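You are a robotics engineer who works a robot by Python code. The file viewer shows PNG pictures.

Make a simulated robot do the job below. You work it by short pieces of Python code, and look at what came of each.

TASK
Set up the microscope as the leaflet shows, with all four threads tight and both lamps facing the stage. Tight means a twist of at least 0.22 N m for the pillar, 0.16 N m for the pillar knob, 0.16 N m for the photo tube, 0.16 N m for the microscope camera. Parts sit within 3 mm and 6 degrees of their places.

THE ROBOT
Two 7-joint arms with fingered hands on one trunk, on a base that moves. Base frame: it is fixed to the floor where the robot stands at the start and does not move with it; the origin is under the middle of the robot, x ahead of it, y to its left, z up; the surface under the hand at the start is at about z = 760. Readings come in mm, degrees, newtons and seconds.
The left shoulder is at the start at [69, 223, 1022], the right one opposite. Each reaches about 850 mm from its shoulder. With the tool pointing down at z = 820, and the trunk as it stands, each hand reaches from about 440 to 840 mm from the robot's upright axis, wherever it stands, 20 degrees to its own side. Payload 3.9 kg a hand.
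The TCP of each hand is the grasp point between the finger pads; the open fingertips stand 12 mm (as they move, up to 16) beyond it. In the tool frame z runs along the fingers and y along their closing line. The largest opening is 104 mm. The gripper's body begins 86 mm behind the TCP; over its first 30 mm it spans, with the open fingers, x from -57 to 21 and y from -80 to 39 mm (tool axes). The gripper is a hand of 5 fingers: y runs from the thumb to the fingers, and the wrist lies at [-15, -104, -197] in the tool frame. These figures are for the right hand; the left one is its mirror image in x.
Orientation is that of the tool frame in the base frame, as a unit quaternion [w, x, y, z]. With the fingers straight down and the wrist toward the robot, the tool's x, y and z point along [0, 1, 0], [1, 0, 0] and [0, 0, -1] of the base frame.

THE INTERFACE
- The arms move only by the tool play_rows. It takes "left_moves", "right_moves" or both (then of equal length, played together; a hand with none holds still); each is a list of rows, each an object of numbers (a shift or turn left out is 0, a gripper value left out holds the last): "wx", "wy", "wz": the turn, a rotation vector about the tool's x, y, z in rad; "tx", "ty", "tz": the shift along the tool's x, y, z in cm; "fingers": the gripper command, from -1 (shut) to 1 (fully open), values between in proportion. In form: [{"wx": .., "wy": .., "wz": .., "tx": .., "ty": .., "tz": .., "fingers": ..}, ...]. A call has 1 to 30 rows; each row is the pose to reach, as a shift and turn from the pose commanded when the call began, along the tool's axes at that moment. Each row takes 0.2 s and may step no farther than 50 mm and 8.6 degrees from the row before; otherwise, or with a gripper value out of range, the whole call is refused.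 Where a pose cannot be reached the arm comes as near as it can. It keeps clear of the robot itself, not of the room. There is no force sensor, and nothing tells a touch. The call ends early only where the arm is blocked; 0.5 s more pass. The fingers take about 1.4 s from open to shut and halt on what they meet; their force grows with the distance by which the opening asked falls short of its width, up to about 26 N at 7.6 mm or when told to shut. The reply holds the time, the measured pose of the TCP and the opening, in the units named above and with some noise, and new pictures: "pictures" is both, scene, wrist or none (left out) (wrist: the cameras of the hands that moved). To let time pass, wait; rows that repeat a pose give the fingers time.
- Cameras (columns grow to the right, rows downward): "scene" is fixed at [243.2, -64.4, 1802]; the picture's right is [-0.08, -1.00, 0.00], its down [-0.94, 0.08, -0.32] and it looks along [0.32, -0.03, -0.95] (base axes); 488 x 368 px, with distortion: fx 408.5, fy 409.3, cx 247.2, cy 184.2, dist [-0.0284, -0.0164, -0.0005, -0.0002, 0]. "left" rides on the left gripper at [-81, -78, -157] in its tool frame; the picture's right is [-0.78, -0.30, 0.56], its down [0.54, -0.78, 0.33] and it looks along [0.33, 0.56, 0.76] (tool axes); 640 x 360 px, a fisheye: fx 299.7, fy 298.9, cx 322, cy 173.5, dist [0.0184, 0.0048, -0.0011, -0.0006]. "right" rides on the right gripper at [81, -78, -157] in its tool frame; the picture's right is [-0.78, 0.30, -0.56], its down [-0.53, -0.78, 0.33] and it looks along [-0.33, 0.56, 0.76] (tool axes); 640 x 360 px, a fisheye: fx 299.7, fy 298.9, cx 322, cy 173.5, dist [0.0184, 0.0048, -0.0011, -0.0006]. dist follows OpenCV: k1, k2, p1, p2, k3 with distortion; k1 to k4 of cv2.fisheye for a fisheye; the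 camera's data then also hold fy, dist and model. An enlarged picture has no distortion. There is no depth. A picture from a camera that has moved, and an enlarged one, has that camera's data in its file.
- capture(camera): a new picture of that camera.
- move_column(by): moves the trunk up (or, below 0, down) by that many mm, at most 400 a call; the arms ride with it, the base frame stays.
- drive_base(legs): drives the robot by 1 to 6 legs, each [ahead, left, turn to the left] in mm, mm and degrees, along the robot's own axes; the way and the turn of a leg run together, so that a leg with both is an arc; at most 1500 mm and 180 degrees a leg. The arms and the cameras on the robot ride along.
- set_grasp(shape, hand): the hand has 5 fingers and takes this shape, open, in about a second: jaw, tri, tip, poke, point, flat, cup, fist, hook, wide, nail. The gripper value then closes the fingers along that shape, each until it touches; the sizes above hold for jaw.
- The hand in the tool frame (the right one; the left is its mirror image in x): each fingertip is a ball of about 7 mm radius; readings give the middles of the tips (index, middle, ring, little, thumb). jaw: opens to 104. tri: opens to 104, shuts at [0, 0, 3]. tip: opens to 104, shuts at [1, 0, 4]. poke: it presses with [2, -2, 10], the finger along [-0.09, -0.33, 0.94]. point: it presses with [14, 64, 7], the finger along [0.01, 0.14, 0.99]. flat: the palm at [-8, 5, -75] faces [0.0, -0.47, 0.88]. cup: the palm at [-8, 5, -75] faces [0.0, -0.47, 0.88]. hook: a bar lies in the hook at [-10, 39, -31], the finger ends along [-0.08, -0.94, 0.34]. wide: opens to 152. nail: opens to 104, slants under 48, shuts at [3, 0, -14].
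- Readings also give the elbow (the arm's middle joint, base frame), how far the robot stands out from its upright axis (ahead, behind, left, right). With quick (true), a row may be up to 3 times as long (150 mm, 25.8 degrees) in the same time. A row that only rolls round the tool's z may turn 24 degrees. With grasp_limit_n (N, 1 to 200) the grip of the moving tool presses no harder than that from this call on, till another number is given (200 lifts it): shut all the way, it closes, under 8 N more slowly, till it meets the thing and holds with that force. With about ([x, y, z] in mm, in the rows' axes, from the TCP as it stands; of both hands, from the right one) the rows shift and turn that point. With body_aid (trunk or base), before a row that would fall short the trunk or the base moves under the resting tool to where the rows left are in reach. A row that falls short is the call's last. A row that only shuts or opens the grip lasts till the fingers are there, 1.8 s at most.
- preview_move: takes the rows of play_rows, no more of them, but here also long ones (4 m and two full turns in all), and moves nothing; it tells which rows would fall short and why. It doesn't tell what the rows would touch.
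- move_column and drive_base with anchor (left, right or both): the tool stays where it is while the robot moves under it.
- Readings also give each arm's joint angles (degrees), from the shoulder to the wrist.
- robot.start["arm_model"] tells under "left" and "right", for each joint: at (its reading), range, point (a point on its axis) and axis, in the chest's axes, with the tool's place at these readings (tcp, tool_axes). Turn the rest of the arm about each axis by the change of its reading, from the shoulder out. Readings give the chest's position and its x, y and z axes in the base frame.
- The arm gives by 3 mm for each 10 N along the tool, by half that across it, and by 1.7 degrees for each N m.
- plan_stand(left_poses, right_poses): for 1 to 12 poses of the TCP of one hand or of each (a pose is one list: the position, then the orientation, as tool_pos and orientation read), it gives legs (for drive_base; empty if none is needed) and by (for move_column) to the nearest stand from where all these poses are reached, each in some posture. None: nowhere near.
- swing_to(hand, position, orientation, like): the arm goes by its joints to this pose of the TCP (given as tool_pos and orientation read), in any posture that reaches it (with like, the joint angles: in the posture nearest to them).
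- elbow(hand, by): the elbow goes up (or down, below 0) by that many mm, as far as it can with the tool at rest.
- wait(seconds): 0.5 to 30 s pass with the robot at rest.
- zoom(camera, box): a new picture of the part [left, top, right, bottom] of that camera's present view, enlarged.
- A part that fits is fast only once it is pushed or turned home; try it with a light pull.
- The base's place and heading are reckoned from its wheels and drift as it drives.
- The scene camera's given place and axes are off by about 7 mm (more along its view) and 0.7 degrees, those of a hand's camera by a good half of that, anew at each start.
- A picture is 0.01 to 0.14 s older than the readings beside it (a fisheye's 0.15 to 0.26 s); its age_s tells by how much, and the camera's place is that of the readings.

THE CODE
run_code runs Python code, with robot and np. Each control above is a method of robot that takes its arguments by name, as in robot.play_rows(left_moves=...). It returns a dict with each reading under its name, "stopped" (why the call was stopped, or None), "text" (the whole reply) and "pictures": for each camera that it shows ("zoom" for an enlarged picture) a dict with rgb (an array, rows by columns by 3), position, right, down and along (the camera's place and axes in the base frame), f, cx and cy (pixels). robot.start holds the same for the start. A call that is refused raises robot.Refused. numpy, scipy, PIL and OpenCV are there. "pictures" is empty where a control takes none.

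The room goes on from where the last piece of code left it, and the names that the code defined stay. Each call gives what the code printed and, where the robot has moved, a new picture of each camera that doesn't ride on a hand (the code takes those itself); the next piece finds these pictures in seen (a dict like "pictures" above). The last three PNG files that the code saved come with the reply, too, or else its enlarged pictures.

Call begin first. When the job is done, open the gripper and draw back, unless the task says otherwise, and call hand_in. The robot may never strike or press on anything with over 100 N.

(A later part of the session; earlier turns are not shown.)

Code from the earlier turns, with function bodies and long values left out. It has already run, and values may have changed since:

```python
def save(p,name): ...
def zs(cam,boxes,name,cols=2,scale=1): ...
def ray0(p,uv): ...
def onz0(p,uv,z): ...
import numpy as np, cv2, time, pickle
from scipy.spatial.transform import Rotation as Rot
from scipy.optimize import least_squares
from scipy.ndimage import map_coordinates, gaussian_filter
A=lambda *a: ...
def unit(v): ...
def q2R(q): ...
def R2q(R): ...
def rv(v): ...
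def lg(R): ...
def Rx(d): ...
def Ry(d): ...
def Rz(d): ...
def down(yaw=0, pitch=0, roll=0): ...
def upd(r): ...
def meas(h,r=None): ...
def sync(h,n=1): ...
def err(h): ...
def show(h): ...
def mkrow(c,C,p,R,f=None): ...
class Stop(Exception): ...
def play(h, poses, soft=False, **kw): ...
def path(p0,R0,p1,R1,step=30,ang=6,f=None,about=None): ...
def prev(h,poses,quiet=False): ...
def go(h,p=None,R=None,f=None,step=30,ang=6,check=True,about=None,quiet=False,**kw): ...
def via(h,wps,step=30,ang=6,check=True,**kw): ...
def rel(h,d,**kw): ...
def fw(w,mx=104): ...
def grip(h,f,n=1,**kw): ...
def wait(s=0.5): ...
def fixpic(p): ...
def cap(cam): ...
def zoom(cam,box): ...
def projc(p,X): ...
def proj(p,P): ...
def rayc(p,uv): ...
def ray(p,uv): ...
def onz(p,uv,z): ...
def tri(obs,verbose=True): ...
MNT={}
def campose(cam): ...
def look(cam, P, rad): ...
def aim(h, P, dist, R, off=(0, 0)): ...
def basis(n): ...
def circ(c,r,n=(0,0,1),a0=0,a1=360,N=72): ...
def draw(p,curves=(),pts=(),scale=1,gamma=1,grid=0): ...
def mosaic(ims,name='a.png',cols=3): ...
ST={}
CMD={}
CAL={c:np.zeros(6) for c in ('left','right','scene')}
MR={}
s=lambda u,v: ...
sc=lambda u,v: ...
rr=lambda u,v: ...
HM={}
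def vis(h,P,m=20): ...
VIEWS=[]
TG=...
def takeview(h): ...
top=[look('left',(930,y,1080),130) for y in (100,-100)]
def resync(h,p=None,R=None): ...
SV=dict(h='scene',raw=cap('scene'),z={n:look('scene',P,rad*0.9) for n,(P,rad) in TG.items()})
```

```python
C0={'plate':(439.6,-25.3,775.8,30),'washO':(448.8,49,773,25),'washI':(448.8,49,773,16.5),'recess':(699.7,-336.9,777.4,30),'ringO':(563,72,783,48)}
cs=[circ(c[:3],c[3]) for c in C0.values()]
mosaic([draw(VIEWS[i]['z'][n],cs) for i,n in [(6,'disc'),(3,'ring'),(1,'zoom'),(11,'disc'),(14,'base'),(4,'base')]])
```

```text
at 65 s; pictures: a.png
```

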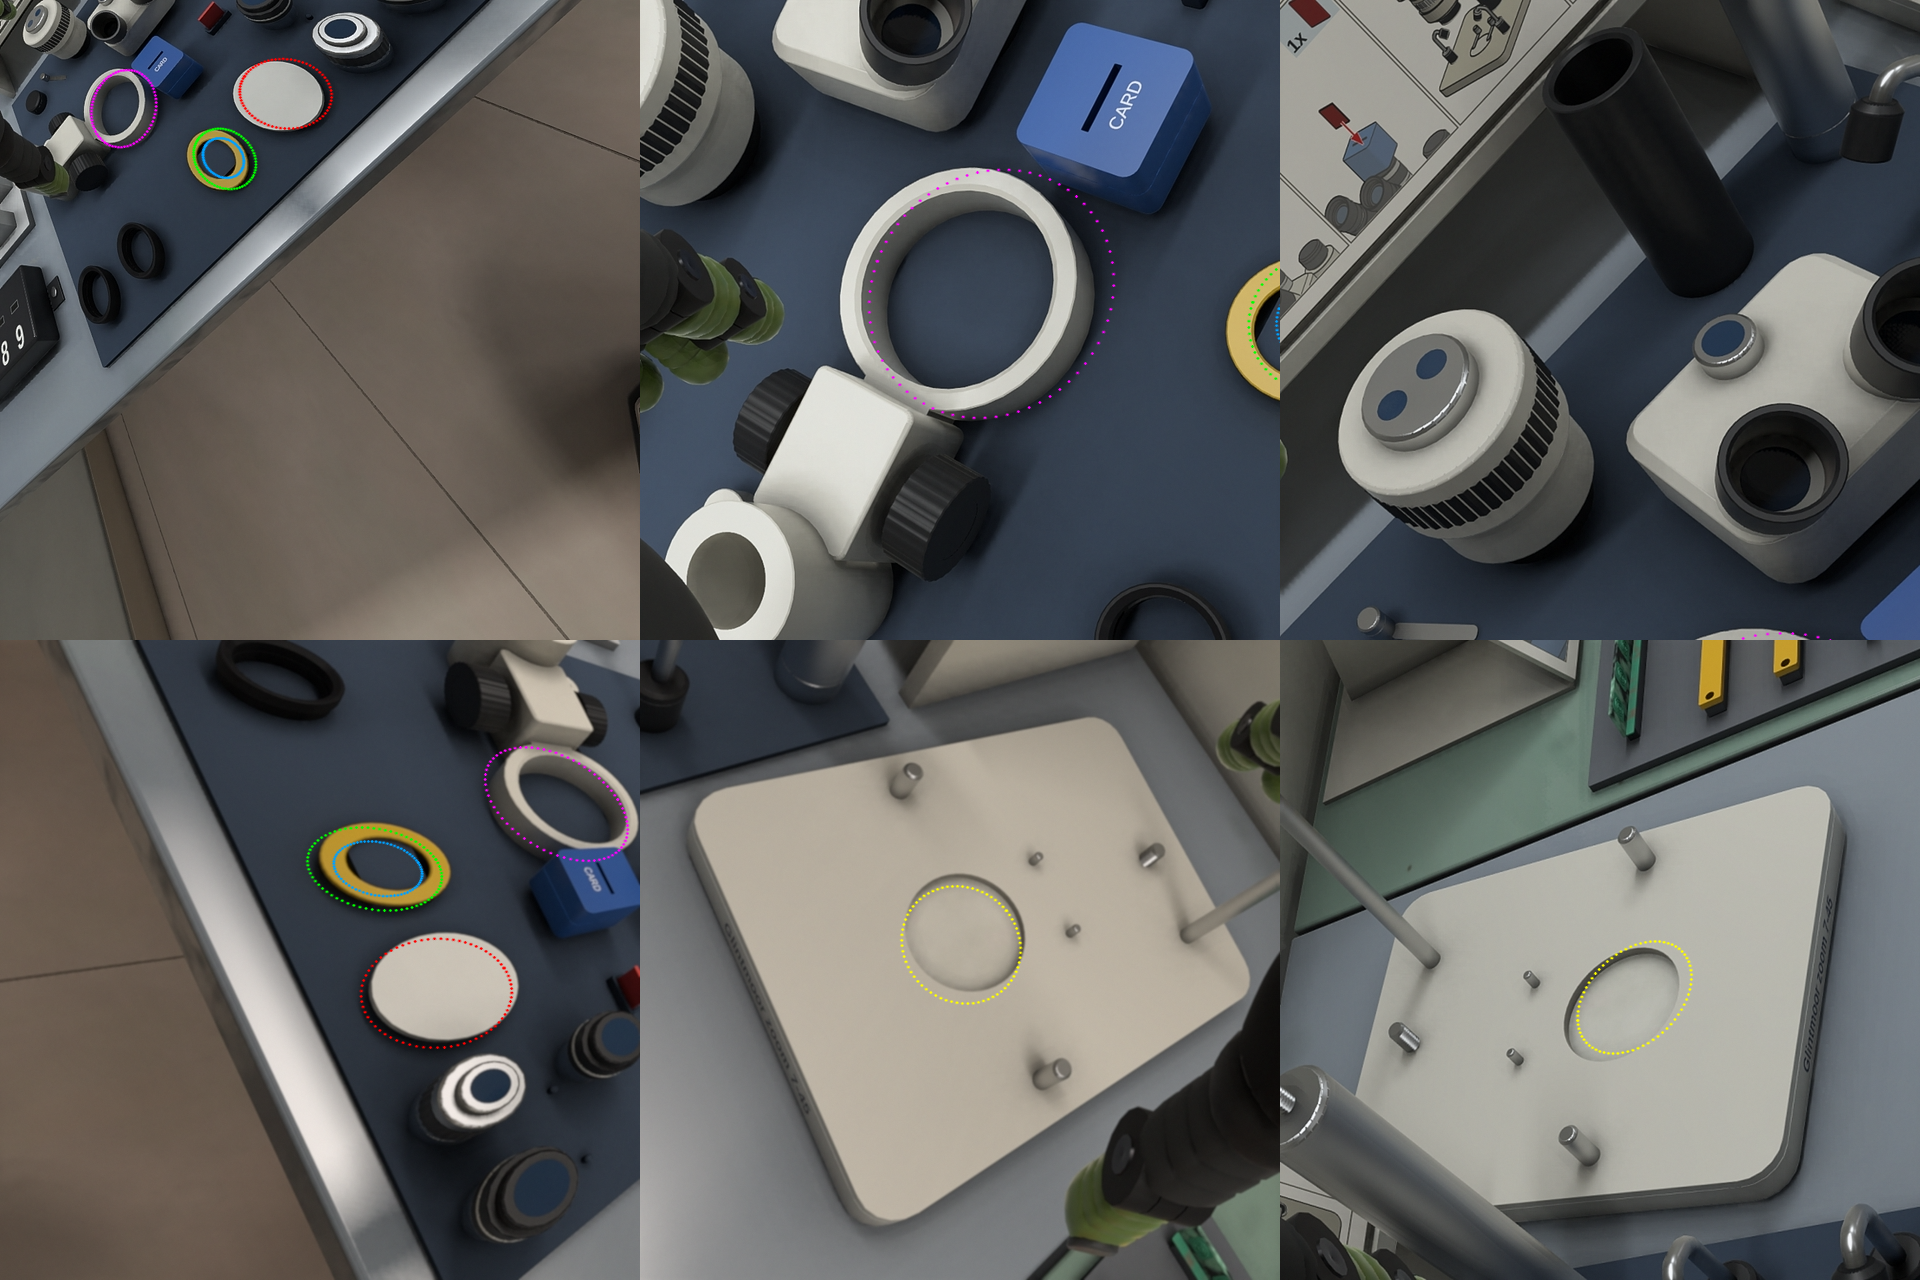

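```python
lib2=r'''
def prep(p):
    if 'g' not in p:
        a=(p['rgb'].astype(np.float32)/255)**0.7
        p['g']=cv2.GaussianBlur(a,(0,0),0.8)
    return p['g']
def samp(g,uv):
    uv=uv.astype(np.float32); sh=uv.shape[:-1]
    u=uv.reshape(sh[0],-1,2)
    return np.stack([map_coordinates(g[...,k],[u[...,1],u[...,0]],order=1,mode='nearest') for k in range(3)],-1).reshape(sh+(3,))
def normals(uv):
    t=np.gradient(uv,axis=0); t/=np.linalg.norm(t,axis=1)[:,None]+1e-9
    return np.c_[t[:,1],-t[:,0]]
def inimg(p,uv,m=3):
    H,W=p['rgb'].shape[:2]; return (uv[...,0]>m)&(uv[...,0]<W-1-m)&(uv[...,1]>m)&(uv[...,1]<H-1-m)
def unmasked(p,P):
    if p['cam']=='scene' or p.get('nomask'): return np.ones(len(P),bool)
    uv=projc(ST['fish'],(P-p['o'])@p['R']); u=np.clip(uv[:,0],0,639).astype(int); v=np.clip(uv[:,1],0,359).astype(int)
    return HM[p['cam']][v,u]==0
def pxmm(p,P):
    X=(P-p['o'])@p['R']; d=np.linalg.norm(X,axis=-1)
    return p['f']/d if p.get('model')=='fisheye' else p['f']/X[...,2]
def edges(p,P,wmm,shift=(0,0),thr=0.012,pol=0):
    g=prep(p); uv=proj(p,P)+shift; n=normals(uv); k=float(np.median(pxmm(p,P))); w=max(1.5,wmm*k)
    s=np.arange(-np.ceil(w)-1,np.ceil(w)+1.01,0.25)
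    pr=samp(g,uv[:,None]+n[:,None]*s[None,:,None]); d=pr[:,4:]-pr[:,:-4]; s=s[2:-2]
    mag=np.linalg.norm(d,axis=2)/1.73
    if pol: mag=mag*(pol*d.sum(2)>0)
    mag=gaussian_filter(mag,(0,1.5))
    pk=np.zeros_like(mag); pk[:,1:-1]=mag[:,1:-1]*((mag[:,1:-1]>=mag[:,2:])&(mag[:,1:-1]>=mag[:,:-2]))
    sc=pk*np.exp(-0.5*(s/w)**2*1.5); j=np.clip(sc.argmax(1),1,len(s)-2); i=np.arange(len(j))
    a,b,c=mag[i,j-1],mag[i,j],mag[i,j+1]; off=s[j]+0.25*np.clip(0.5*(a-c)/(a-2*b+c-1e-9),-1,1)
    ok=(pk[i,j]>thr)&inimg(p,uv)&unmasked(p,P)&(((P-p['o'])@p['R'])[:,2]>0)
    return uv+n*off[:,None],n,ok,k
def coarse(p,Ps,wmm):
    g=prep(p); gx=cv2.Sobel(g,-1,1,0); gy=cv2.Sobel(g,-1,0,1)
    uv=np.vstack([proj(p,P) for P in Ps]); n=np.vstack([normals(proj(p,P)) for P in Ps]); k=float(np.median(pxmm(p,np.vstack(Ps)))); w=int(wmm*k)+1
    H,W=g.shape[:2]; d=np.arange(-w,w+1); sc=np.zeros((len(d),len(d)))
    for (u,v),nn in zip(uv,n):
        U=np.clip(int(round(u))+d,0,W-1); V=np.clip(int(round(v))+d,0,H-1)
        sc+=np.sqrt(np.linalg.norm(gx[np.ix_(V,U)]*nn[0]+gy[np.ix_(V,U)]*nn[1],axis=2))
    sc=gaussian_filter(sc,0.8); j=np.unravel_index(sc.argmax(),sc.shape); return A(d[j[1]],d[j[0]])
def arc(p,c,r,n=(0,0,1),side='all',half=85,N=40):
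    # side: far / near as seen from the camera
    a,b=basis(n); v=A(c)-p['o']; t=np.degrees(np.arctan2(v@b,v@a))
    if side=='all': return circ(c,r,n,0,360-360/N,N)
    if side=='near': t+=180
    return circ(c,r,n,t-half,t+half,N)
def sil(p,c0,c1,r,N=14,r1=None):
    # the two outlines of a cylinder
    c0=A(c0);c1=A(c1); n=unit(c1-c0); v=p['o']-c0; v=v-n*(v@n); d=np.linalg.norm(v); v/=d; w=np.cross(n,v)
    t=np.linspace(0,1,N)[:,None]; rr=r if r1 is None else r+(r1-r)*t; s=r/d
    return [c0+(c1-c0)*t+rr*(v*s+k*w*np.sqrt(1-s*s)) for k in (1,-1)]
def seg(a,b,N=12): return A(a)+(A(b)-A(a))*np.linspace(0,1,N)[:,None]
def fit(model,x0,pics,sig,ws=(2,1,0.6,0.4),co=0,free=0,verbose=True,thr=0.012,fs=0.15):
    # model(x,p)->list of curves; sig: prior sigmas (0 = fixed); free: sigma (mm) of a 2D shift of each picture
    x0=A(x0); sig=A(sig); idx=np.where(sig>0)[0]; x=x0.copy(); sh=np.zeros((len(pics),2))
    for it,w in enumerate(ws):
        E=[]
        for i,p in enumerate(pics):
            cs=model(x,p); k=float(np.median(pxmm(p,np.vstack(cs))))
            s=coarse(p,cs,co) if (co and it==0) else sh[i]*k
            e=[edges(p,c,w,s,thr) for c in cs]
            E.append((np.vstack([a[0] for a in e]),np.vstack([a[1] for a in e]),np.concatenate([a[2] for a in e]),k))
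        def res(y,split=False):
            xx=x.copy(); xx[idx]=y[:len(idx)]; S=y[len(idx):].reshape(-1,2) if free else sh*0; o=[]
            for i,(p,(e,n,ok,k)) in enumerate(zip(pics,E)):
                uv=proj(p,np.vstack(model(xx,p))); r=(((uv-e)/k+S[i])*n).sum(1)[ok]; o.append(r)
            if split: return o
            f=max(fs,w/3); r=np.concatenate(o); r=np.sign(r)*np.sqrt(np.log1p((r/f)**2))*f/0.5
            return np.concatenate([r,(xx[idx]-x0[idx])/sig[idx]]+([S.ravel()/free] if free else []))
        y=np.r_[x[idx],sh.ravel()] if free else x[idx]
        sol=least_squares(res,y,x_scale='jac',max_nfev=30); y=sol.x; x[idx]=y[:len(idx)]
        if free: sh=y[len(idx):].reshape(-1,2)
    if verbose:
        o=res(y,True); print('fit',x.round(2),'med',[round(float(np.median(abs(r))),2) if len(r) else None for r in o],'n',[len(r) for r in o],('shift '+str(sh.round(1).tolist())) if free else '')
    ST['sh']=sh
    return x
def crop(p,P,rad,out=480,gamma=1,curves=(),pts=(),up=(0,0,1),grid=0):
    # upright virtual view of the picture, centred on P
    z=unit(A(P)-p['o']); x=np.cross(z,up); x=unit(x) if np.linalg.norm(x)>0.05 else unit(np.cross(z,[1,0,0])); y=np.cross(z,x)
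    q=dict(cam=p['cam'],o=p['o'],R=np.c_[x,y,z],f=out/2/rad*np.linalg.norm(A(P)-p['o']),cx=(out-1)/2,cy=(out-1)/2,nomask=True)
    u,v=np.meshgrid(np.arange(out),np.arange(out)); d=np.stack([(u-q['cx'])/q['f'],(v-q['cy'])/q['f'],np.ones_like(u,float)],-1)@q['R'].T
    m=projc(p,d@p['R']).astype(np.float32); q['rgb']=cv2.remap(p['rgb'],m[...,0],m[...,1],cv2.INTER_CUBIC)
    return q
def ov(model,x,pics,P,rad,name='a.png',cols=4,gamma=0.7,out=480,pts=(),grid=0):
    ims=[]
    for p in pics:
        q=crop(p,P,rad,out); ims.append(draw(q,model(x,p) if model else (),pts=pts,gamma=gamma,grid=grid))
    mosaic(ims,name,cols)
'''
open('lib2.py','w').write(lib2); exec(lib2)
ALL=VIEWS+[SV]
def best(v,P,r):
    b=None
    for p in v['z'].values():
        c=circ(P,r+6,N=16)
        if inimg(p,proj(p,c)).all() and unmasked(p,c).all() and (((c-p['o'])@p['R'])[:,2]>0).all():
            if b is None or p['f']>b['f']: b=p
    return b
F={'plate':[439.6,-25.3,778,29],'washO':[448.8,49,776,24],'recess':[701,-337,782,30],'ringO':[566,73,790,47],'ztop':[722,31,872,23.5]}
OBS=[]
for n,c in F.items():
    ims=[]
    for i,v in enumerate(ALL):
        p=best(v,c[:3],c[3])
        if p is None: continue
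        s=coarse(p,[circ(c[:3],c[3])],9)
        OBS.append((i,n,p,proj(p,c[:3])+s))
        q=dict(p); q['cx']=p['cx']+s[0]; q['cy']=p['cy']+s[1]
        ims.append(draw(crop(q,c[:3],c[3]*1.4,160),[circ(c[:3],c[3],N=30)]))
    F[n]=c; ST[n]=ims
mosaic(sum([ST[n] for n in F],[]),cols=12)
print([(i,n) for i,n,p,u in OBS])
```

```text
[(0, 'plate'), (1, 'plate'), (2, 'plate'), (3, 'plate'), (4, 'plate'), (5, 'plate'), (6, 'plate'), (7, 'plate'), (8, 'plate'), (9, 'plate'), (10, 'plate'), (11, 'plate'), (12, 'plate'), (13, 'plate'), (17, 'plate'), (18, 'plate'), (19, 'plate'), (0, 'washO'), (1, 'washO'), (2, 'washO'), (3, 'washO'), (4, 'washO'), (5, 'washO'), (6, 'washO'), (7, 'washO'), (8, 'washO'), (9, 'washO'), (10, 'washO'), (11, 'washO'), (12, 'washO'), (13, 'washO'), (17, 'washO'), (18, 'washO'), (19, 'washO'), (0, 'recess'), (1, 'recess'), (2, 'recess'), (4, 'recess'), (6, 'recess'), (7, 'recess'), (14, 'recess'), (15, 'recess'), (16, 'recess'), (18, 'recess'), (19, 'recess'), (0, 'ringO'), (1, 'ringO'), (2, 'ringO'), (3, 'ringO'), (4, 'ringO'), (5, 'ringO'), (6, 'ringO'), (7, 'ringO'), (8, 'ringO'), (10, 'ringO'), (11, 'ringO'), (12, 'ringO'), (13, 'ringO'), (14, 'ringO'), (17, 'ringO'), (18, 'ringO'), (19, 'ringO'), (0, 'ztop'), (1, 'ztop'), (3, 'ztop'), (5, 'ztop'), (6, 'ztop'), (7, 'ztop'), (8, 'ztop'), (9, 'ztop'), (10, 'ztop'), (11, 'ztop'), (12, 'ztop'), (14, 'ztop'), (18, 'ztop'), (19, 'ztop')]
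at 65 s; pictures: a.png
```

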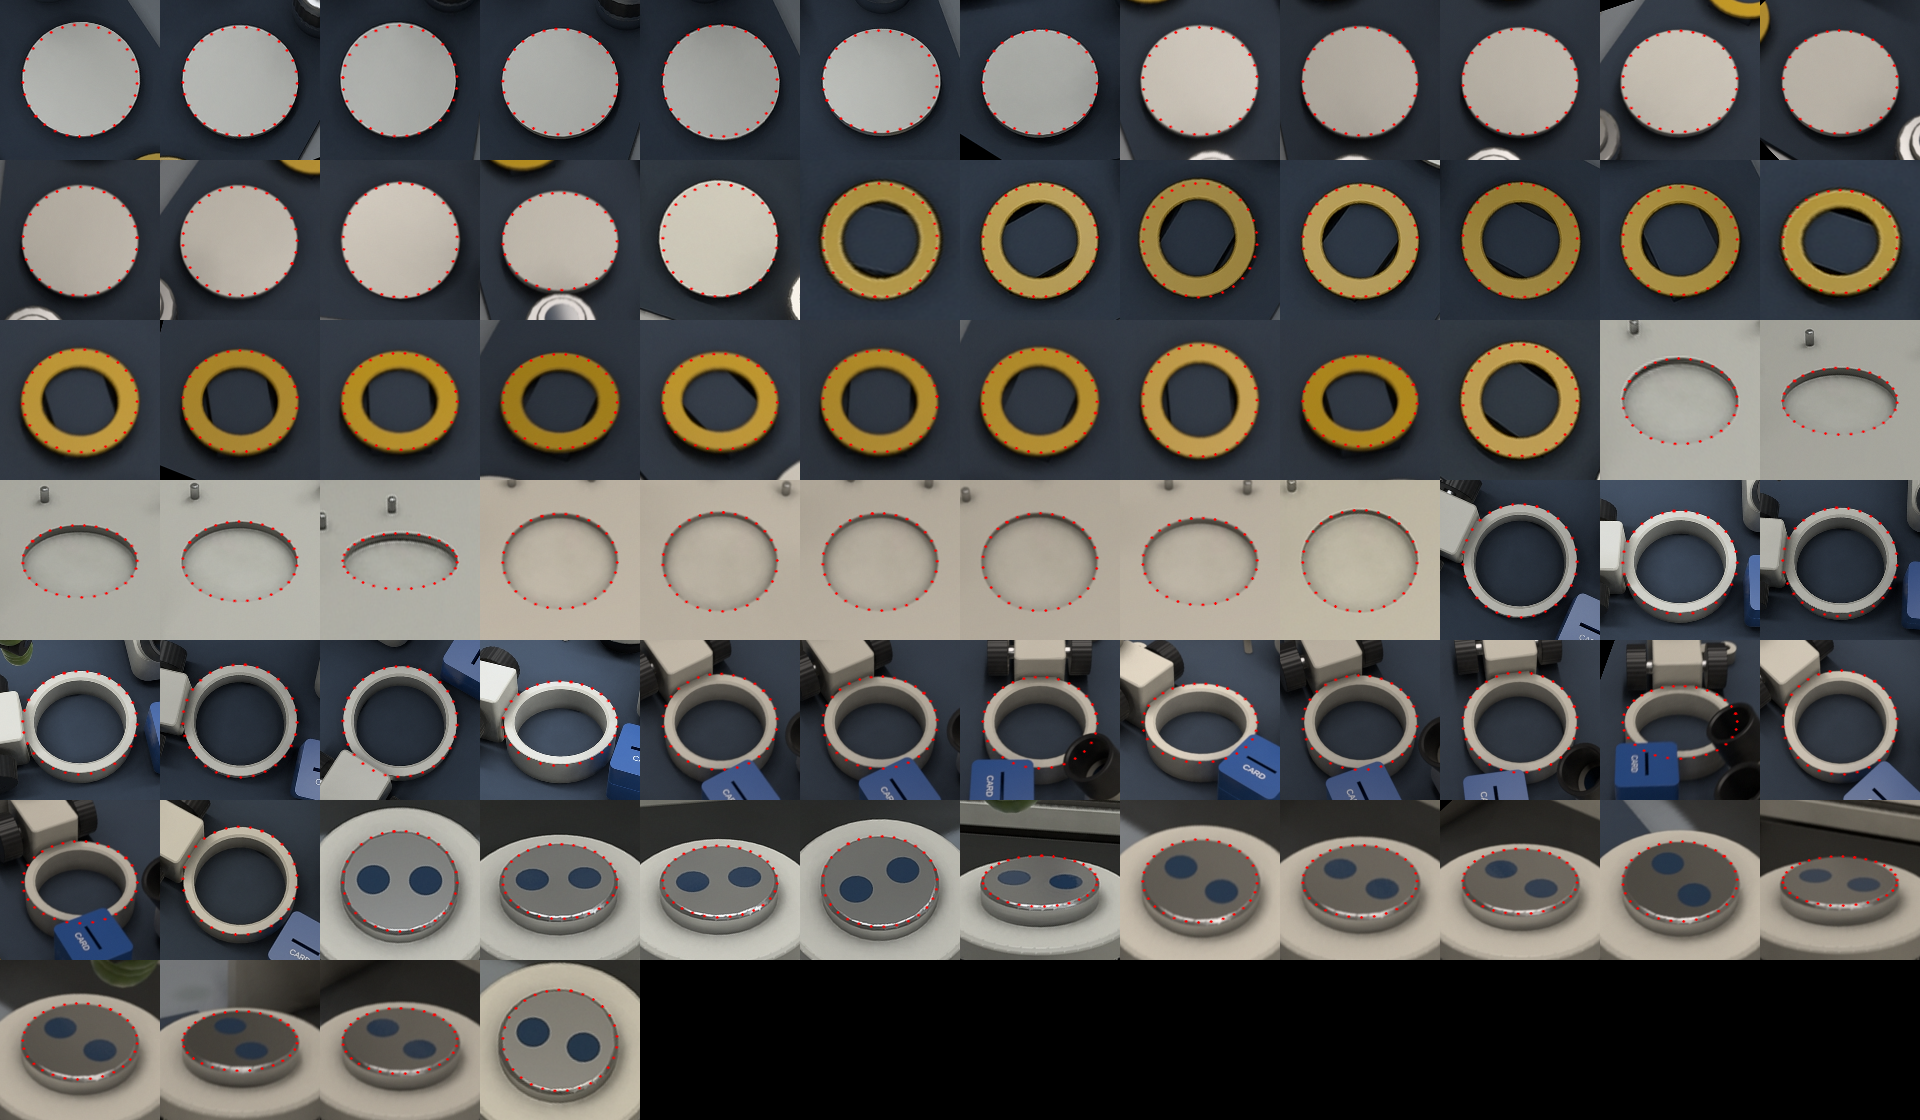

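```python
cams=['left','right','scene']
def posed(p,d,e):
    q=dict(p); R=p['Rg']@rv(d[3:]); q['o']=p['og']+p['Rg']@d[:3]+e[:3]; q['R']=rv(e[3:])@R; return q
names=list(F); nv=len(ALL)
def unpack(y): return y[:18].reshape(3,6),y[18:18+6*nv].reshape(nv,6),y[18+6*nv:]
sv=np.r_[[0.7]*3,[np.radians(0.08)]*3]
def pri(D,Ev):
    w=np.array([[3]*3+[np.radians(.4)]*3]*2+[[6]*3+[np.radians(.6)]*3]); s=np.tile(sv,(nv,1)); s[-1]*=0.01
    return np.r_[(D/w).ravel(),(Ev/s).ravel()]
def res(y):
    D,Ev,X=unpack(y); X=X.reshape(-1,3); o=[]
    for i,n,p,uv in OBS:
        q=posed(p,D[cams.index(p['cam'])],Ev[i]); P=X[names.index(n)]
        o.append(np.cross(ray(q,uv),P-q['o'])/0.6)
    return np.r_[np.concatenate(o),pri(D,Ev)]
y=np.r_[np.zeros(18+6*nv),np.array([F[n][:3] for n in names]).ravel()]
sol=least_squares(res,y,x_scale='jac',loss='soft_l1',max_nfev=20); D,Ev,X=unpack(sol.x)
print(np.c_[D[:,:3],np.degrees(D[:,3:])].round(2)); print(X.reshape(-1,3).round(1)); print(np.c_[Ev[:,:3],np.degrees(Ev[:,3:])].round(2))
print(np.std(res(sol.x)[:3*len(OBS)])*0.6)
for c,d in zip(cams,D): CAL[c]=d.copy()
def refix():
    for v in ALL:
        for p in [v['raw']]+list(v['z'].values()): fixpic(p)
refix()
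for n,x in zip(names,X.reshape(-1,3)): F[n][:3]=list(x)
ov(None,None,[SV['z']['zoom'],VIEWS[0]['z']['zoom'],VIEWS[10]['z']['zoom']],(680,-10,840),100,out=600,grid=50)
```

```text
[[ 1.98 -2.2   1.45  0.18  0.01 -0.21]
 [ 1.46  1.86 -0.95  0.13  0.11 -0.03]
 [-5.58 -1.16  2.53  0.46  0.01 -0.17]]
[[ 444.8  -25.4  775.6]
 [ 454.3   49.2  773.2]
 [ 704.  -336.5  780.6]
 [ 571.9   71.4  788.8]
 [ 729.4   33.6  866.7]]
[[-0.06  0.62  0.11  0.04  0.   -0.01]
 [ 0.27 -0.45  0.2  -0.02 -0.03  0.  ]
 [-0.58 -0.53 -0.17 -0.03  0.07 -0.02]
 [-0.23  0.22 -0.23  0.02  0.03  0.01]
 [ 0.28  0.58 -0.04  0.05 -0.03  0.01]
 [ 0.11 -0.08 -0.16  0.   -0.01 -0.01]
 [-0.09 -0.17  0.33 -0.03 -0.03 -0.01]
 [ 0.42  0.37  0.21  0.06 -0.07  0.  ]
 [ 0.06 -0.49 -0.25 -0.05  0.01 -0.03]
 [-0.33  0.06  0.08  0.01  0.02  0.02]
 [-0.26 -0.25 -0.16 -0.03  0.02  0.02]
 [ 0.2   0.01 -0.03 -0.   -0.    0.  ]
 [ 0.04 -0.1   0.26  0.01 -0.01 -0.01]
 [-0.04  0.34  0.15  0.04  0.    0.01]
 [-0.02 -0.33 -0.19 -0.04  0.01 -0.02]
 [ 0.28  0.22  0.15  0.02 -0.03  0.01]
 [ 0.04  0.2  -0.05  0.02 -0.    0.01]
 [ 0.2  -0.26 -0.03 -0.02 -0.01 -0.01]
 [-0.42  0.04 -0.13  0.02  0.06 -0.01]
 [ 0.    0.   -0.   -0.   -0.    0.  ]]
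0.15543260331732214
at 65 s; pictures: a.png
```

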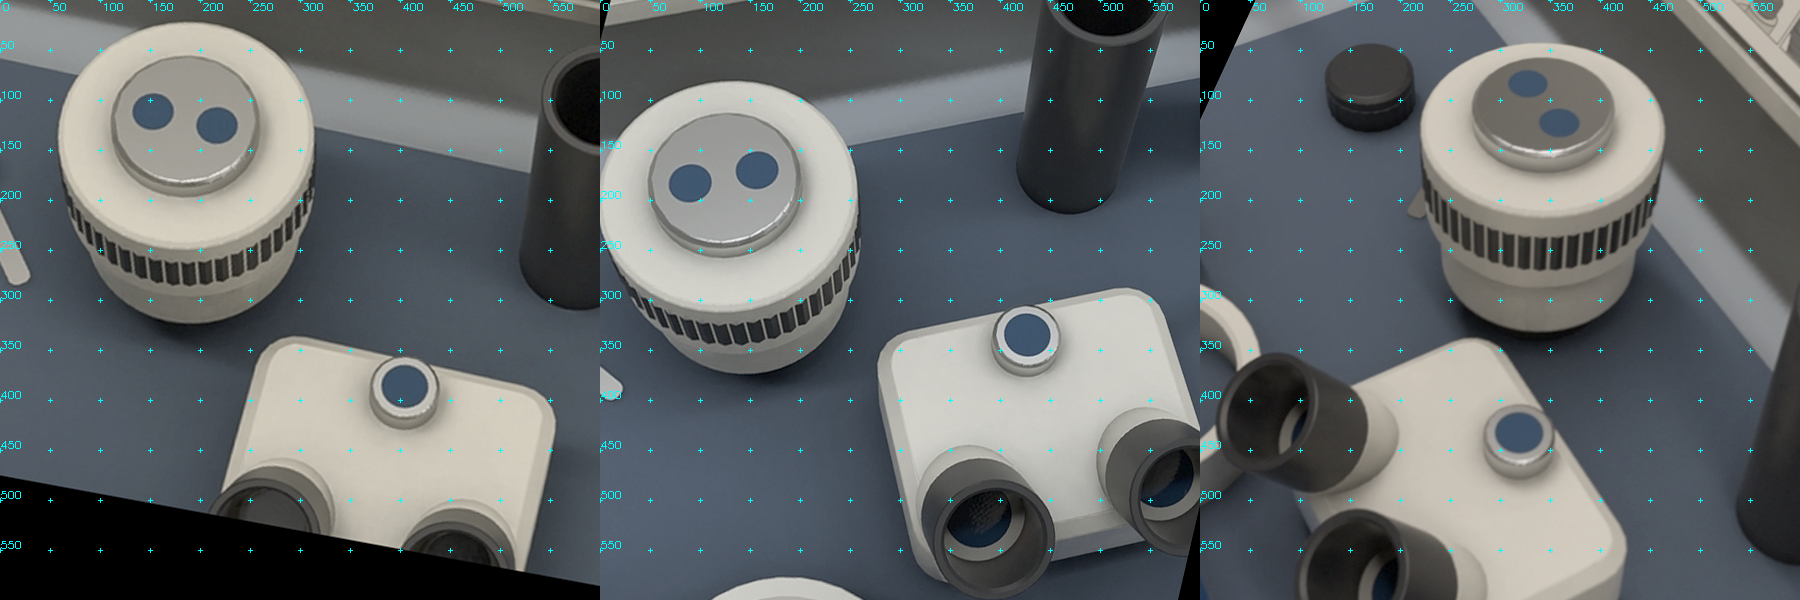

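```python
qs=[crop(p,(680,-10,840),100,600) for p in [SV['z']['zoom'],VIEWS[0]['z']['zoom'],VIEWS[10]['z']['zoom']]]
d1=tri(zip(qs,[(153,111),(90,183),(327,83)])) if False else tri(list(zip(qs,[(153,111),(90,183),(327,83)])))
d2=tri(list(zip(qs,[(217,125),(157,170),(359,123)])))
d3=tri(list(zip(qs,[(405,386),(427,334),(318,432)])))
G={'plate':F['plate'][:3]+[29.5],'washO':F['washO'][:3]+[24.5],'washI':F['washO'][:3]+[16.5],'recess':F['recess'][:3]+[30.3],'ringO':F['ringO'][:3]+[47],'d1':list(d1)+[6.5],'d2':list(d2)+[6.5],'d3':list(d3)+[7.5]}
side={'plate':'far','washO':'far','washI':'near','recess':'far','ringO':'far','d1':'all','d2':'all','d3':'all'}
gn=list(G); GX=np.array([G[n] for n in gn],float)
PP=[(i,k,best(v,GX[k,:3],GX[k,3])) for i,v in enumerate(ALL) for k in range(len(gn))]; PP=[a for a in PP if a[2] is not None]
Ev0=Ev.copy(); D0=D.copy()
from scipy.sparse import lil_matrix
for w in (1.2,0.7,0.5):
    EE=[]
    for i,k,p in PP:
        q=posed(p,D0[cams.index(p['cam'])],Ev0[i]); prep(p); q['g']=p['g']
        U=arc(q,GX[k,:3],1,side=side[gn[k]],half=88,N=24)-GX[k,:3]
        e,n,ok,kk=edges(q,GX[k,:3]+U*GX[k,3],w); EE.append((U[ok],e[ok],n[ok],kk))
    def res(y):
        D,Ev,X=unpack(y); X=X.reshape(-1,4); o=[]
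        for (i,k,p),(U,e,n,kk) in zip(PP,EE):
            q=posed(p,D[cams.index(p['cam'])],Ev[i]); o.append(((proj(q,X[k,:3]+U*X[k,3])-e)*n).sum(1)/kk)
        r=np.concatenate(o); ST['rr']=r; r=np.sign(r)*np.sqrt(np.log1p((r/0.15)**2))*0.15/0.25
        return np.r_[r,pri(D,Ev)]
    y=np.r_[D0.ravel(),Ev0.ravel(),GX.ravel()]
    sol=least_squares(res,y,x_scale='jac',max_nfev=8); D0,Ev0,GX=unpack(sol.x); GX=GX.reshape(-1,4); res(sol.x); print(np.median(abs(ST['rr'])))
print(np.c_[D0[:,:3],np.degrees(D0[:,3:])].round(2)); print(dict(zip(gn,GX.round(2).tolist()))); print(np.c_[Ev0[:,:3],np.degrees(Ev0[:,3:])].round(2))
```

```text
tri [730.4  44.2 868.4] miss [0.54, 0.48, 0.6]
tri [727.8  22.4 867.9] miss [0.59, 0.48, 0.59]
tri [659.1 -48.3 825.9] miss [0.52, 0.36, 0.53]
0.059949590193383036
0.04900955112539816
0.04769530762188637
[[ 2.21 -3.23  1.02  0.12 -0.06 -0.19]
 [ 1.01  2.06 -1.49  0.19  0.21  0.  ]
 [-2.4  -1.5   1.01  0.47 -0.14 -0.15]]
{'plate': [444.96, -25.42, 776.8, 30.11], 'washO': [454.51, 49.01, 774.52, 24.97], 'washI': [454.52, 49.01, 774.18, 16.45], 'recess': [704.49, -336.54, 780.65, 30.52], 'ringO': [572.27, 70.94, 790.73, 46.85], 'd1': [731.32, 44.58, 867.78, 6.86], 'd2': [728.53, 22.77, 867.75, 6.86], 'd3': [659.96, -48.06, 824.64, 7.86]}
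[[ 0.15  0.83  0.04  0.02 -0.01 -0.06]
 [ 0.27 -0.92  0.36  0.04 -0.04 -0.03]
 [-1.39  0.14 -0.21 -0.07  0.08 -0.  ]
 [-0.06  0.08 -0.09  0.01  0.05  0.09]
 [ 0.52  0.65 -0.48  0.01 -0.02  0.03]
 [ 0.3  -0.48 -0.37  0.01  0.01  0.03]
 [ 0.11  0.18  0.8   0.04 -0.04 -0.05]
 [ 0.61  0.65  0.55  0.07 -0.03  0.  ]
 [ 0.33 -0.26 -0.52 -0.03  0.04 -0.05]
 [-0.54  0.17 -0.15 -0.02 -0.03  0.05]
 [-0.31 -0.42 -0.04  0.02  0.06  0.02]
 [ 0.62 -0.12  0.25  0.02  0.    0.  ]
 [-0.36 -0.66  0.79  0.02 -0.05 -0.01]
 [ 0.03  0.68 -0.37  0.02 -0.05  0.05]
 [-0.26 -0.74 -0.01 -0.04  0.   -0.03]
 [ 0.54  0.37  0.26  0.03 -0.06  0.02]
 [ 0.11  0.1  -0.24  0.01 -0.    0.01]
 [ 0.22 -0.36 -0.35 -0.03 -0.03 -0.01]
 [-0.9   0.09 -0.17  0.05  0.06 -0.03]
 [ 0.    0.   -0.    0.   -0.    0.  ]]
at 65 s; pictures: none, as the robot has not moved
```

```python
for c,d in zip(cams,D0): CAL[c]=d.copy()
for i,v in enumerate(ALL):
    for p in [v['raw']]+list(v['z'].values()):
        fixpic(p); p['o']=p['o']+Ev0[i,:3]; p['R']=rv(Ev0[i,3:])@p['R']
MO={}
for h in ('left','right'):
    vs=[v for v in VIEWS if v['h']==h]
    t=np.array([v['meas'][1].T@(v['raw']['o']-v['meas'][0]) for v in vs]); Rm=Rot.from_matrix([v['meas'][1].T@v['raw']['R'] for v in vs]).mean().as_matrix()
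    tg=np.array([v['meas'][1].T@(v['raw']['og']-v['meas'][0]) for v in vs])
    print(h,t.mean(0),t.std(0),'given',tg.mean(0),tg.std(0)); MNT[h]=t.mean(0); MR[h]=Rm
    for v in vs:
        R=v['raw']['R']@Rm.T; p=v['raw']['o']-R@MNT[h]
        print(' true-cmd',(p-v['cmd'][0]).round(1),np.degrees(lg(R@v['cmd'][1].T)).round(2),' true-meas',(p-v['meas'][0]).round(1),np.degrees(lg(R@v['meas'][1].T)).round(2))
ST['scene']=SV['raw']
def pics(P,r,n=8,views=None,sel=None):
    o=[(i,best(v,P,r)) for i,v in enumerate(views or ALL) if sel is None or i in sel]; o=[(i,p) for i,p in o if p is not None]
    o.sort(key=lambda a:-float(pxmm(a[1],A(P)))); o=o[:n]; print('views',[i for i,p in o]); return [p for i,p in o]
B=pics((740,-345,790),75); ov(None,None,B,(740,-345,800),110,out=480,grid=50)
```

```text
left [ -84.3018  -74.5389 -156.5649] [0.5132 0.5597 0.3469] given [ -81.1724  -76.9802 -157.504 ] [0.9991 0.9639 0.5836]
 true-cmd [ 0.3 -0.2  0.3] [0.16 0.32 0.02]  true-meas [-0.8  0.4 -0.3] [0.07 0.08 0.02]
 true-cmd [-0.8  1.3  0.6] [-0.11  0.12  0.15]  true-meas [0.3 0.1 0.2] [ 0.    0.07 -0.08]
 true-cmd [-0.9  2.8  1. ] [-0.34  0.04  0.11]  true-meas [ 0.8 -0.1  0.6] [-0.12  0.08  0.07]
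 true-cmd [-0.7  1.7  2.3] [0.04 0.12 0.11]  true-meas [-0.6 -0.5 -0.1] [ 0.04  0.11 -0.04]
 true-cmd [-0.5  3.4  1.4] [0.05 0.09 0.41]  true-meas [ 0.2 -0.8  0. ] [-0.06  0.07  0.01]
 true-cmd [-1.6  1.6  0.6] [0.11 0.24 0.08]  true-meas [-0.3 -0.3  0.2] [ 0.05 -0.07  0.04]
 true-cmd [-1.4  2.   0.7] [-0.05  0.09 -0.07]  true-meas [-0.3  0.1 -0.4] [ 0.1  -0.15 -0.01]
right [  80.1989  -80.4788 -158.1039] [0.7082 0.7592 0.8691] given [  81.5887  -78.3408 -157.0854] [0.9261 1.0518 1.0958]
 true-cmd [-0.5  1.  -0.5] [ 0.13 -0.17  0.01]  true-meas [ 1.4 -1.  -1. ] [-0.03 -0.01  0.09]
 true-cmd [-2.5  2.3 -0.1] [-0.03  0.02  0.08]  true-meas [-0.4  0.3  1.5] [ 0.02 -0.   -0.02]
 true-cmd [-1.  -0.1  0.9] [ 0.08 -0.02 -0.01]  true-meas [-1.4  0.5 -0.4] [-0.1   0.15 -0.12]
 true-cmd [-0.2  1.4  0.8] [-0.16  0.2  -0.16]  true-meas [ 0.1 -0.3 -0.8] [-0.1   0.05 -0.01]
 true-cmd [-0.8  1.2  0.8] [ 0.13  0.19 -0.19]  true-meas [-0.7 -0.4 -0. ] [ 0.1   0.   -0.06]
 true-cmd [ 0.  -1.1 -1.8] [-0.04  0.11 -0.06]  true-meas [0.4 0.7 0.3] [ 0.03 -0.07  0.09]
 true-cmd [ 0.   0.3 -0.8] [-0.06  0.19  0.05]  true-meas [-0.2 -0.3 -0.4] [ 0.12 -0.18 -0.02]
 true-cmd [-0.4 -1.1  1.7] [ 0.11  0.06 -0.24]  true-meas [-0.2 -0.   1. ] [ 0.02 -0.15 -0.01]
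 true-cmd [ 0.1 -1.6 -0.2] [ 0.15 -0.11 -0.03]  true-meas [-1.  -0.3 -1.5] [ 0.07 -0.02  0.11]
 true-cmd [-0.4  0.8  1.1] [ 0.13 -0.28  0.21]  true-meas [-0.4  0.6  1.1] [ 0.02 -0.07  0.03]
 true-cmd [ 1.  -1.   0.7] [ 0.08  0.23 -0.04]  true-meas [-0.   0.5  0.6] [-0.11  0.14  0.02]
 true-cmd [1.3 0.6 0.2] [ 0.11 -0.06  0.02]  true-meas [ 0.9 -0.5 -0.3] [0.1  0.09 0.  ]
views [7, 18, 4, 2, 14, 16, 15, 1]
at 65 s; pictures: a.png
```

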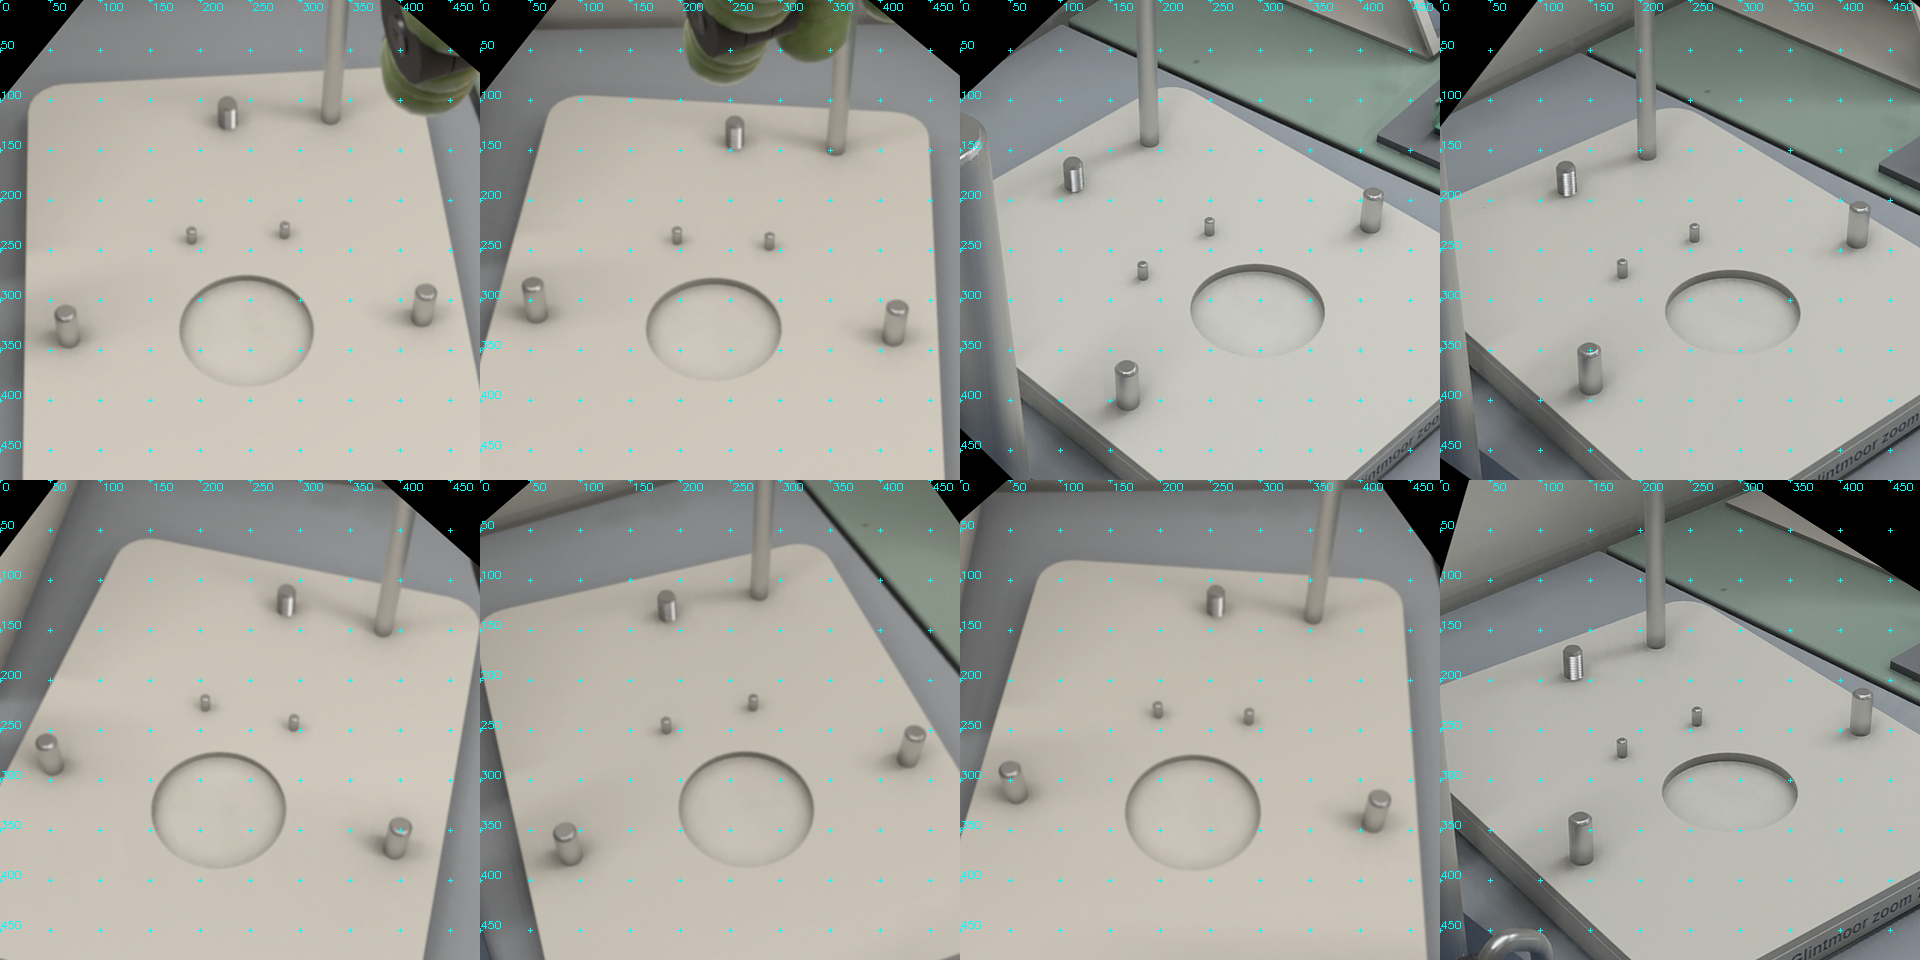

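```python
def tric(ps,P,rad,uvs,out=480,cols=4):
    o=[]
    for k,(p,uv) in enumerate(zip(ps,uvs)):
        if uv is None: continue
        o.append((crop(p,P,rad,out),(uv[0]-(k%cols)*out,uv[1]-(k//cols)*out)))
    return tri(o)
P=(740,-345,800)
pinL=tric(B,P,110,[(66,312),(533,284),(1127,368),(1589,349),(46,741),(565,830),(1010,768),(1581,818)])
pinR=tric(B,P,110,[(426,290),(897,306),(1373,193),(1860,207),(400,824),(915,733),(1379,797),(1863,693)])
stud=tric(B,P,110,[(227,103),(735,122),(1073,162),(1566,166),(287,591),(667,597),(1217,592),(1573,650)])
cpL=tric(B,P,110,[(191,229),(677,229),(1143,264),(1622,261),(205,697),(666,720),(1158,704),(1622,740)])
cpR=tric(B,P,110,[(285,224),(770,235),(1209,219),(1694,225),(294,717),(753,697),(1249,711),(1697,708)])
rodb=tric(B,P,110,[(330,119),(836,150),(1149,143),(1647,156),(384,630),(760,595),(1313,618),(1656,644)])
c=GX[3,:3]; psi=np.degrees(np.arctan2((pinL-pinR)[1],(pinL-pinR)[0]))-90; print(psi)
for n,x in zip('pinL pinR stud cpL cpR rod'.split(),[pinL,pinR,stud,cpL,cpR,rodb]): print(n,(Rz(-psi)@(x-c)).round(1))
```

```text
tri [ 723.6 -259.1  802.1] miss [0.32, 0.04, 0.48, 0.12, 0.29, 0.38, 0.22, 0.34]
tri [ 685.7 -414.5  801.9] miss [0.41, 0.23, 0.21, 0.57, 0.61, 0.37, 0.27, 0.32]
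tri [ 825.9 -366.7  795.7] miss [0.36, 0.14, 0.15, 0.09, 0.09, 0.14, 0.21, 0.25]
tri [ 760.4 -327.8  789.3] miss [0.32, 0.15, 0.49, 0.13, 0.26, 0.09, 0.14, 0.15]
tri [ 749.9 -370.5  789.3] miss [0.19, 0.22, 0.07, 0.1, 0.15, 0.09, 0.21, 0.19]
tri [ 814.2 -417.5  779.9] miss [0.64, 0.14, 0.68, 0.4, 0.66, 0.64, 0.55, 0.2]
-13.689806821214603
pinL [ 0.2 79.8 21.4]
pinR [  0.2 -80.2  21.2]
stud [125.1  -0.5  15. ]
cpL [52.2 21.7  8.6]
cpR [ 52.2 -22.3   8.7]
rod [125.8 -52.7  -0.7]
at 65 s; pictures: none, as the robot has not moved
```

```python
def T4(x): return Rz(x[3]),A(x[:3])
def basem(x,p,d=None):
    d=BD if d is None else d
    R,t=T4(x); W=lambda P:np.asarray(P,float)@R.T+t
    cs=[arc(p,t,30.5,side='far',half=100)]
    x0,x1,yw=d[:3]
    for a,b,n in [((x0+20,yw,0),(x1-20,yw,0),(0,1,0)),((x0+20,-yw,0),(x1-20,-yw,0),(0,-1,0)),((x1,-yw+20,0),(x1,yw-20,0),(1,0,0)),((x0,-yw+20,0),(x0,yw-20,0),(-1,0,0))]:
        cs.append(seg(W(a),W(b),24))
    for (a,b,r,h) in [(0,80,d[3],19),(0,-80,d[3],19),(52,22,d[4],7),(52,-22,d[4],7),(d[7],0,d[5],13),(d[7],d[8],d[6],100)]:
        cs+=sil(p,W((a,b,2)),W((a,b,h)),r,N=6 if h<50 else 20)
    return cs
BD=A(-85,150,100,5,2.5,5,5,125,-52)
BX=A(*GX[3,:3],-13.7)
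Bp=pics((740,-345,790),75,12)
x=fit(lambda x,p:basem(x[:4],p,x[4:]),np.r_[BX,BD],Bp,[0.01,.01,.01,.1]+[20,20,20,0,0,0,0,0,0],ws=(10,5,2))
x=fit(lambda x,p:basem(x[:4],p,x[4:]),x,Bp,[1,1,1,1]+[20,20,20,1,1,1,1,2,2],ws=(2,1,.6,.5),free=0.2)
BX=x[:4];BD=x[4:]
ov(lambda x,p:basem(x,p),BX,Bp[:8],(740,-345,800),150)
mosaic([draw(VIEWS[14]['raw'],scale=1.5,grid=50),draw(VIEWS[15]['raw'],scale=1.5,grid=50),draw(VIEWS[4]['raw'],scale=1.5,grid=50),draw(VIEWS[9]['raw'],scale=1.5,grid=50),draw(VIEWS[16]['raw'],scale=1.5,grid=50),draw(SV['raw'],scale=1.45,grid=50)],'b.png',2)
```

```text
views [7, 18, 4, 2, 14, 16, 15, 1, 19, 0]
fit [ 704.49 -336.54  780.65  -13.73  -92.04  158.57  100.3     5.      2.5     5.      5.    125.    -52.  ] med [0.08, 0.08, 0.07, 0.09, 0.12, 0.23, 0.13, 0.12, 0.12, 0.17] n [222, 206, 213, 217, 212, 226, 223, 212, 218, 210] 
fit [ 704.31 -336.35  780.97  -13.74  -91.96  158.51  100.26    4.98    2.48    4.85    4.98  125.17  -52.09] med [0.04, 0.04, 0.06, 0.07, 0.08, 0.14, 0.11, 0.09, 0.1, 0.16] n [218, 203, 207, 208, 210, 222, 220, 210, 216, 211] shift [[0.1, 0.2], [0.1, 0.1], [0.0, 0.1], [0.0, 0.1], [0.2, 0.1], [0.1, 0.0], [0.1, 0.0], [-0.1, 0.1], [0.1, -0.0], [-0.1, -0.0]]
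at 65 s; pictures: a.png, b.png
```

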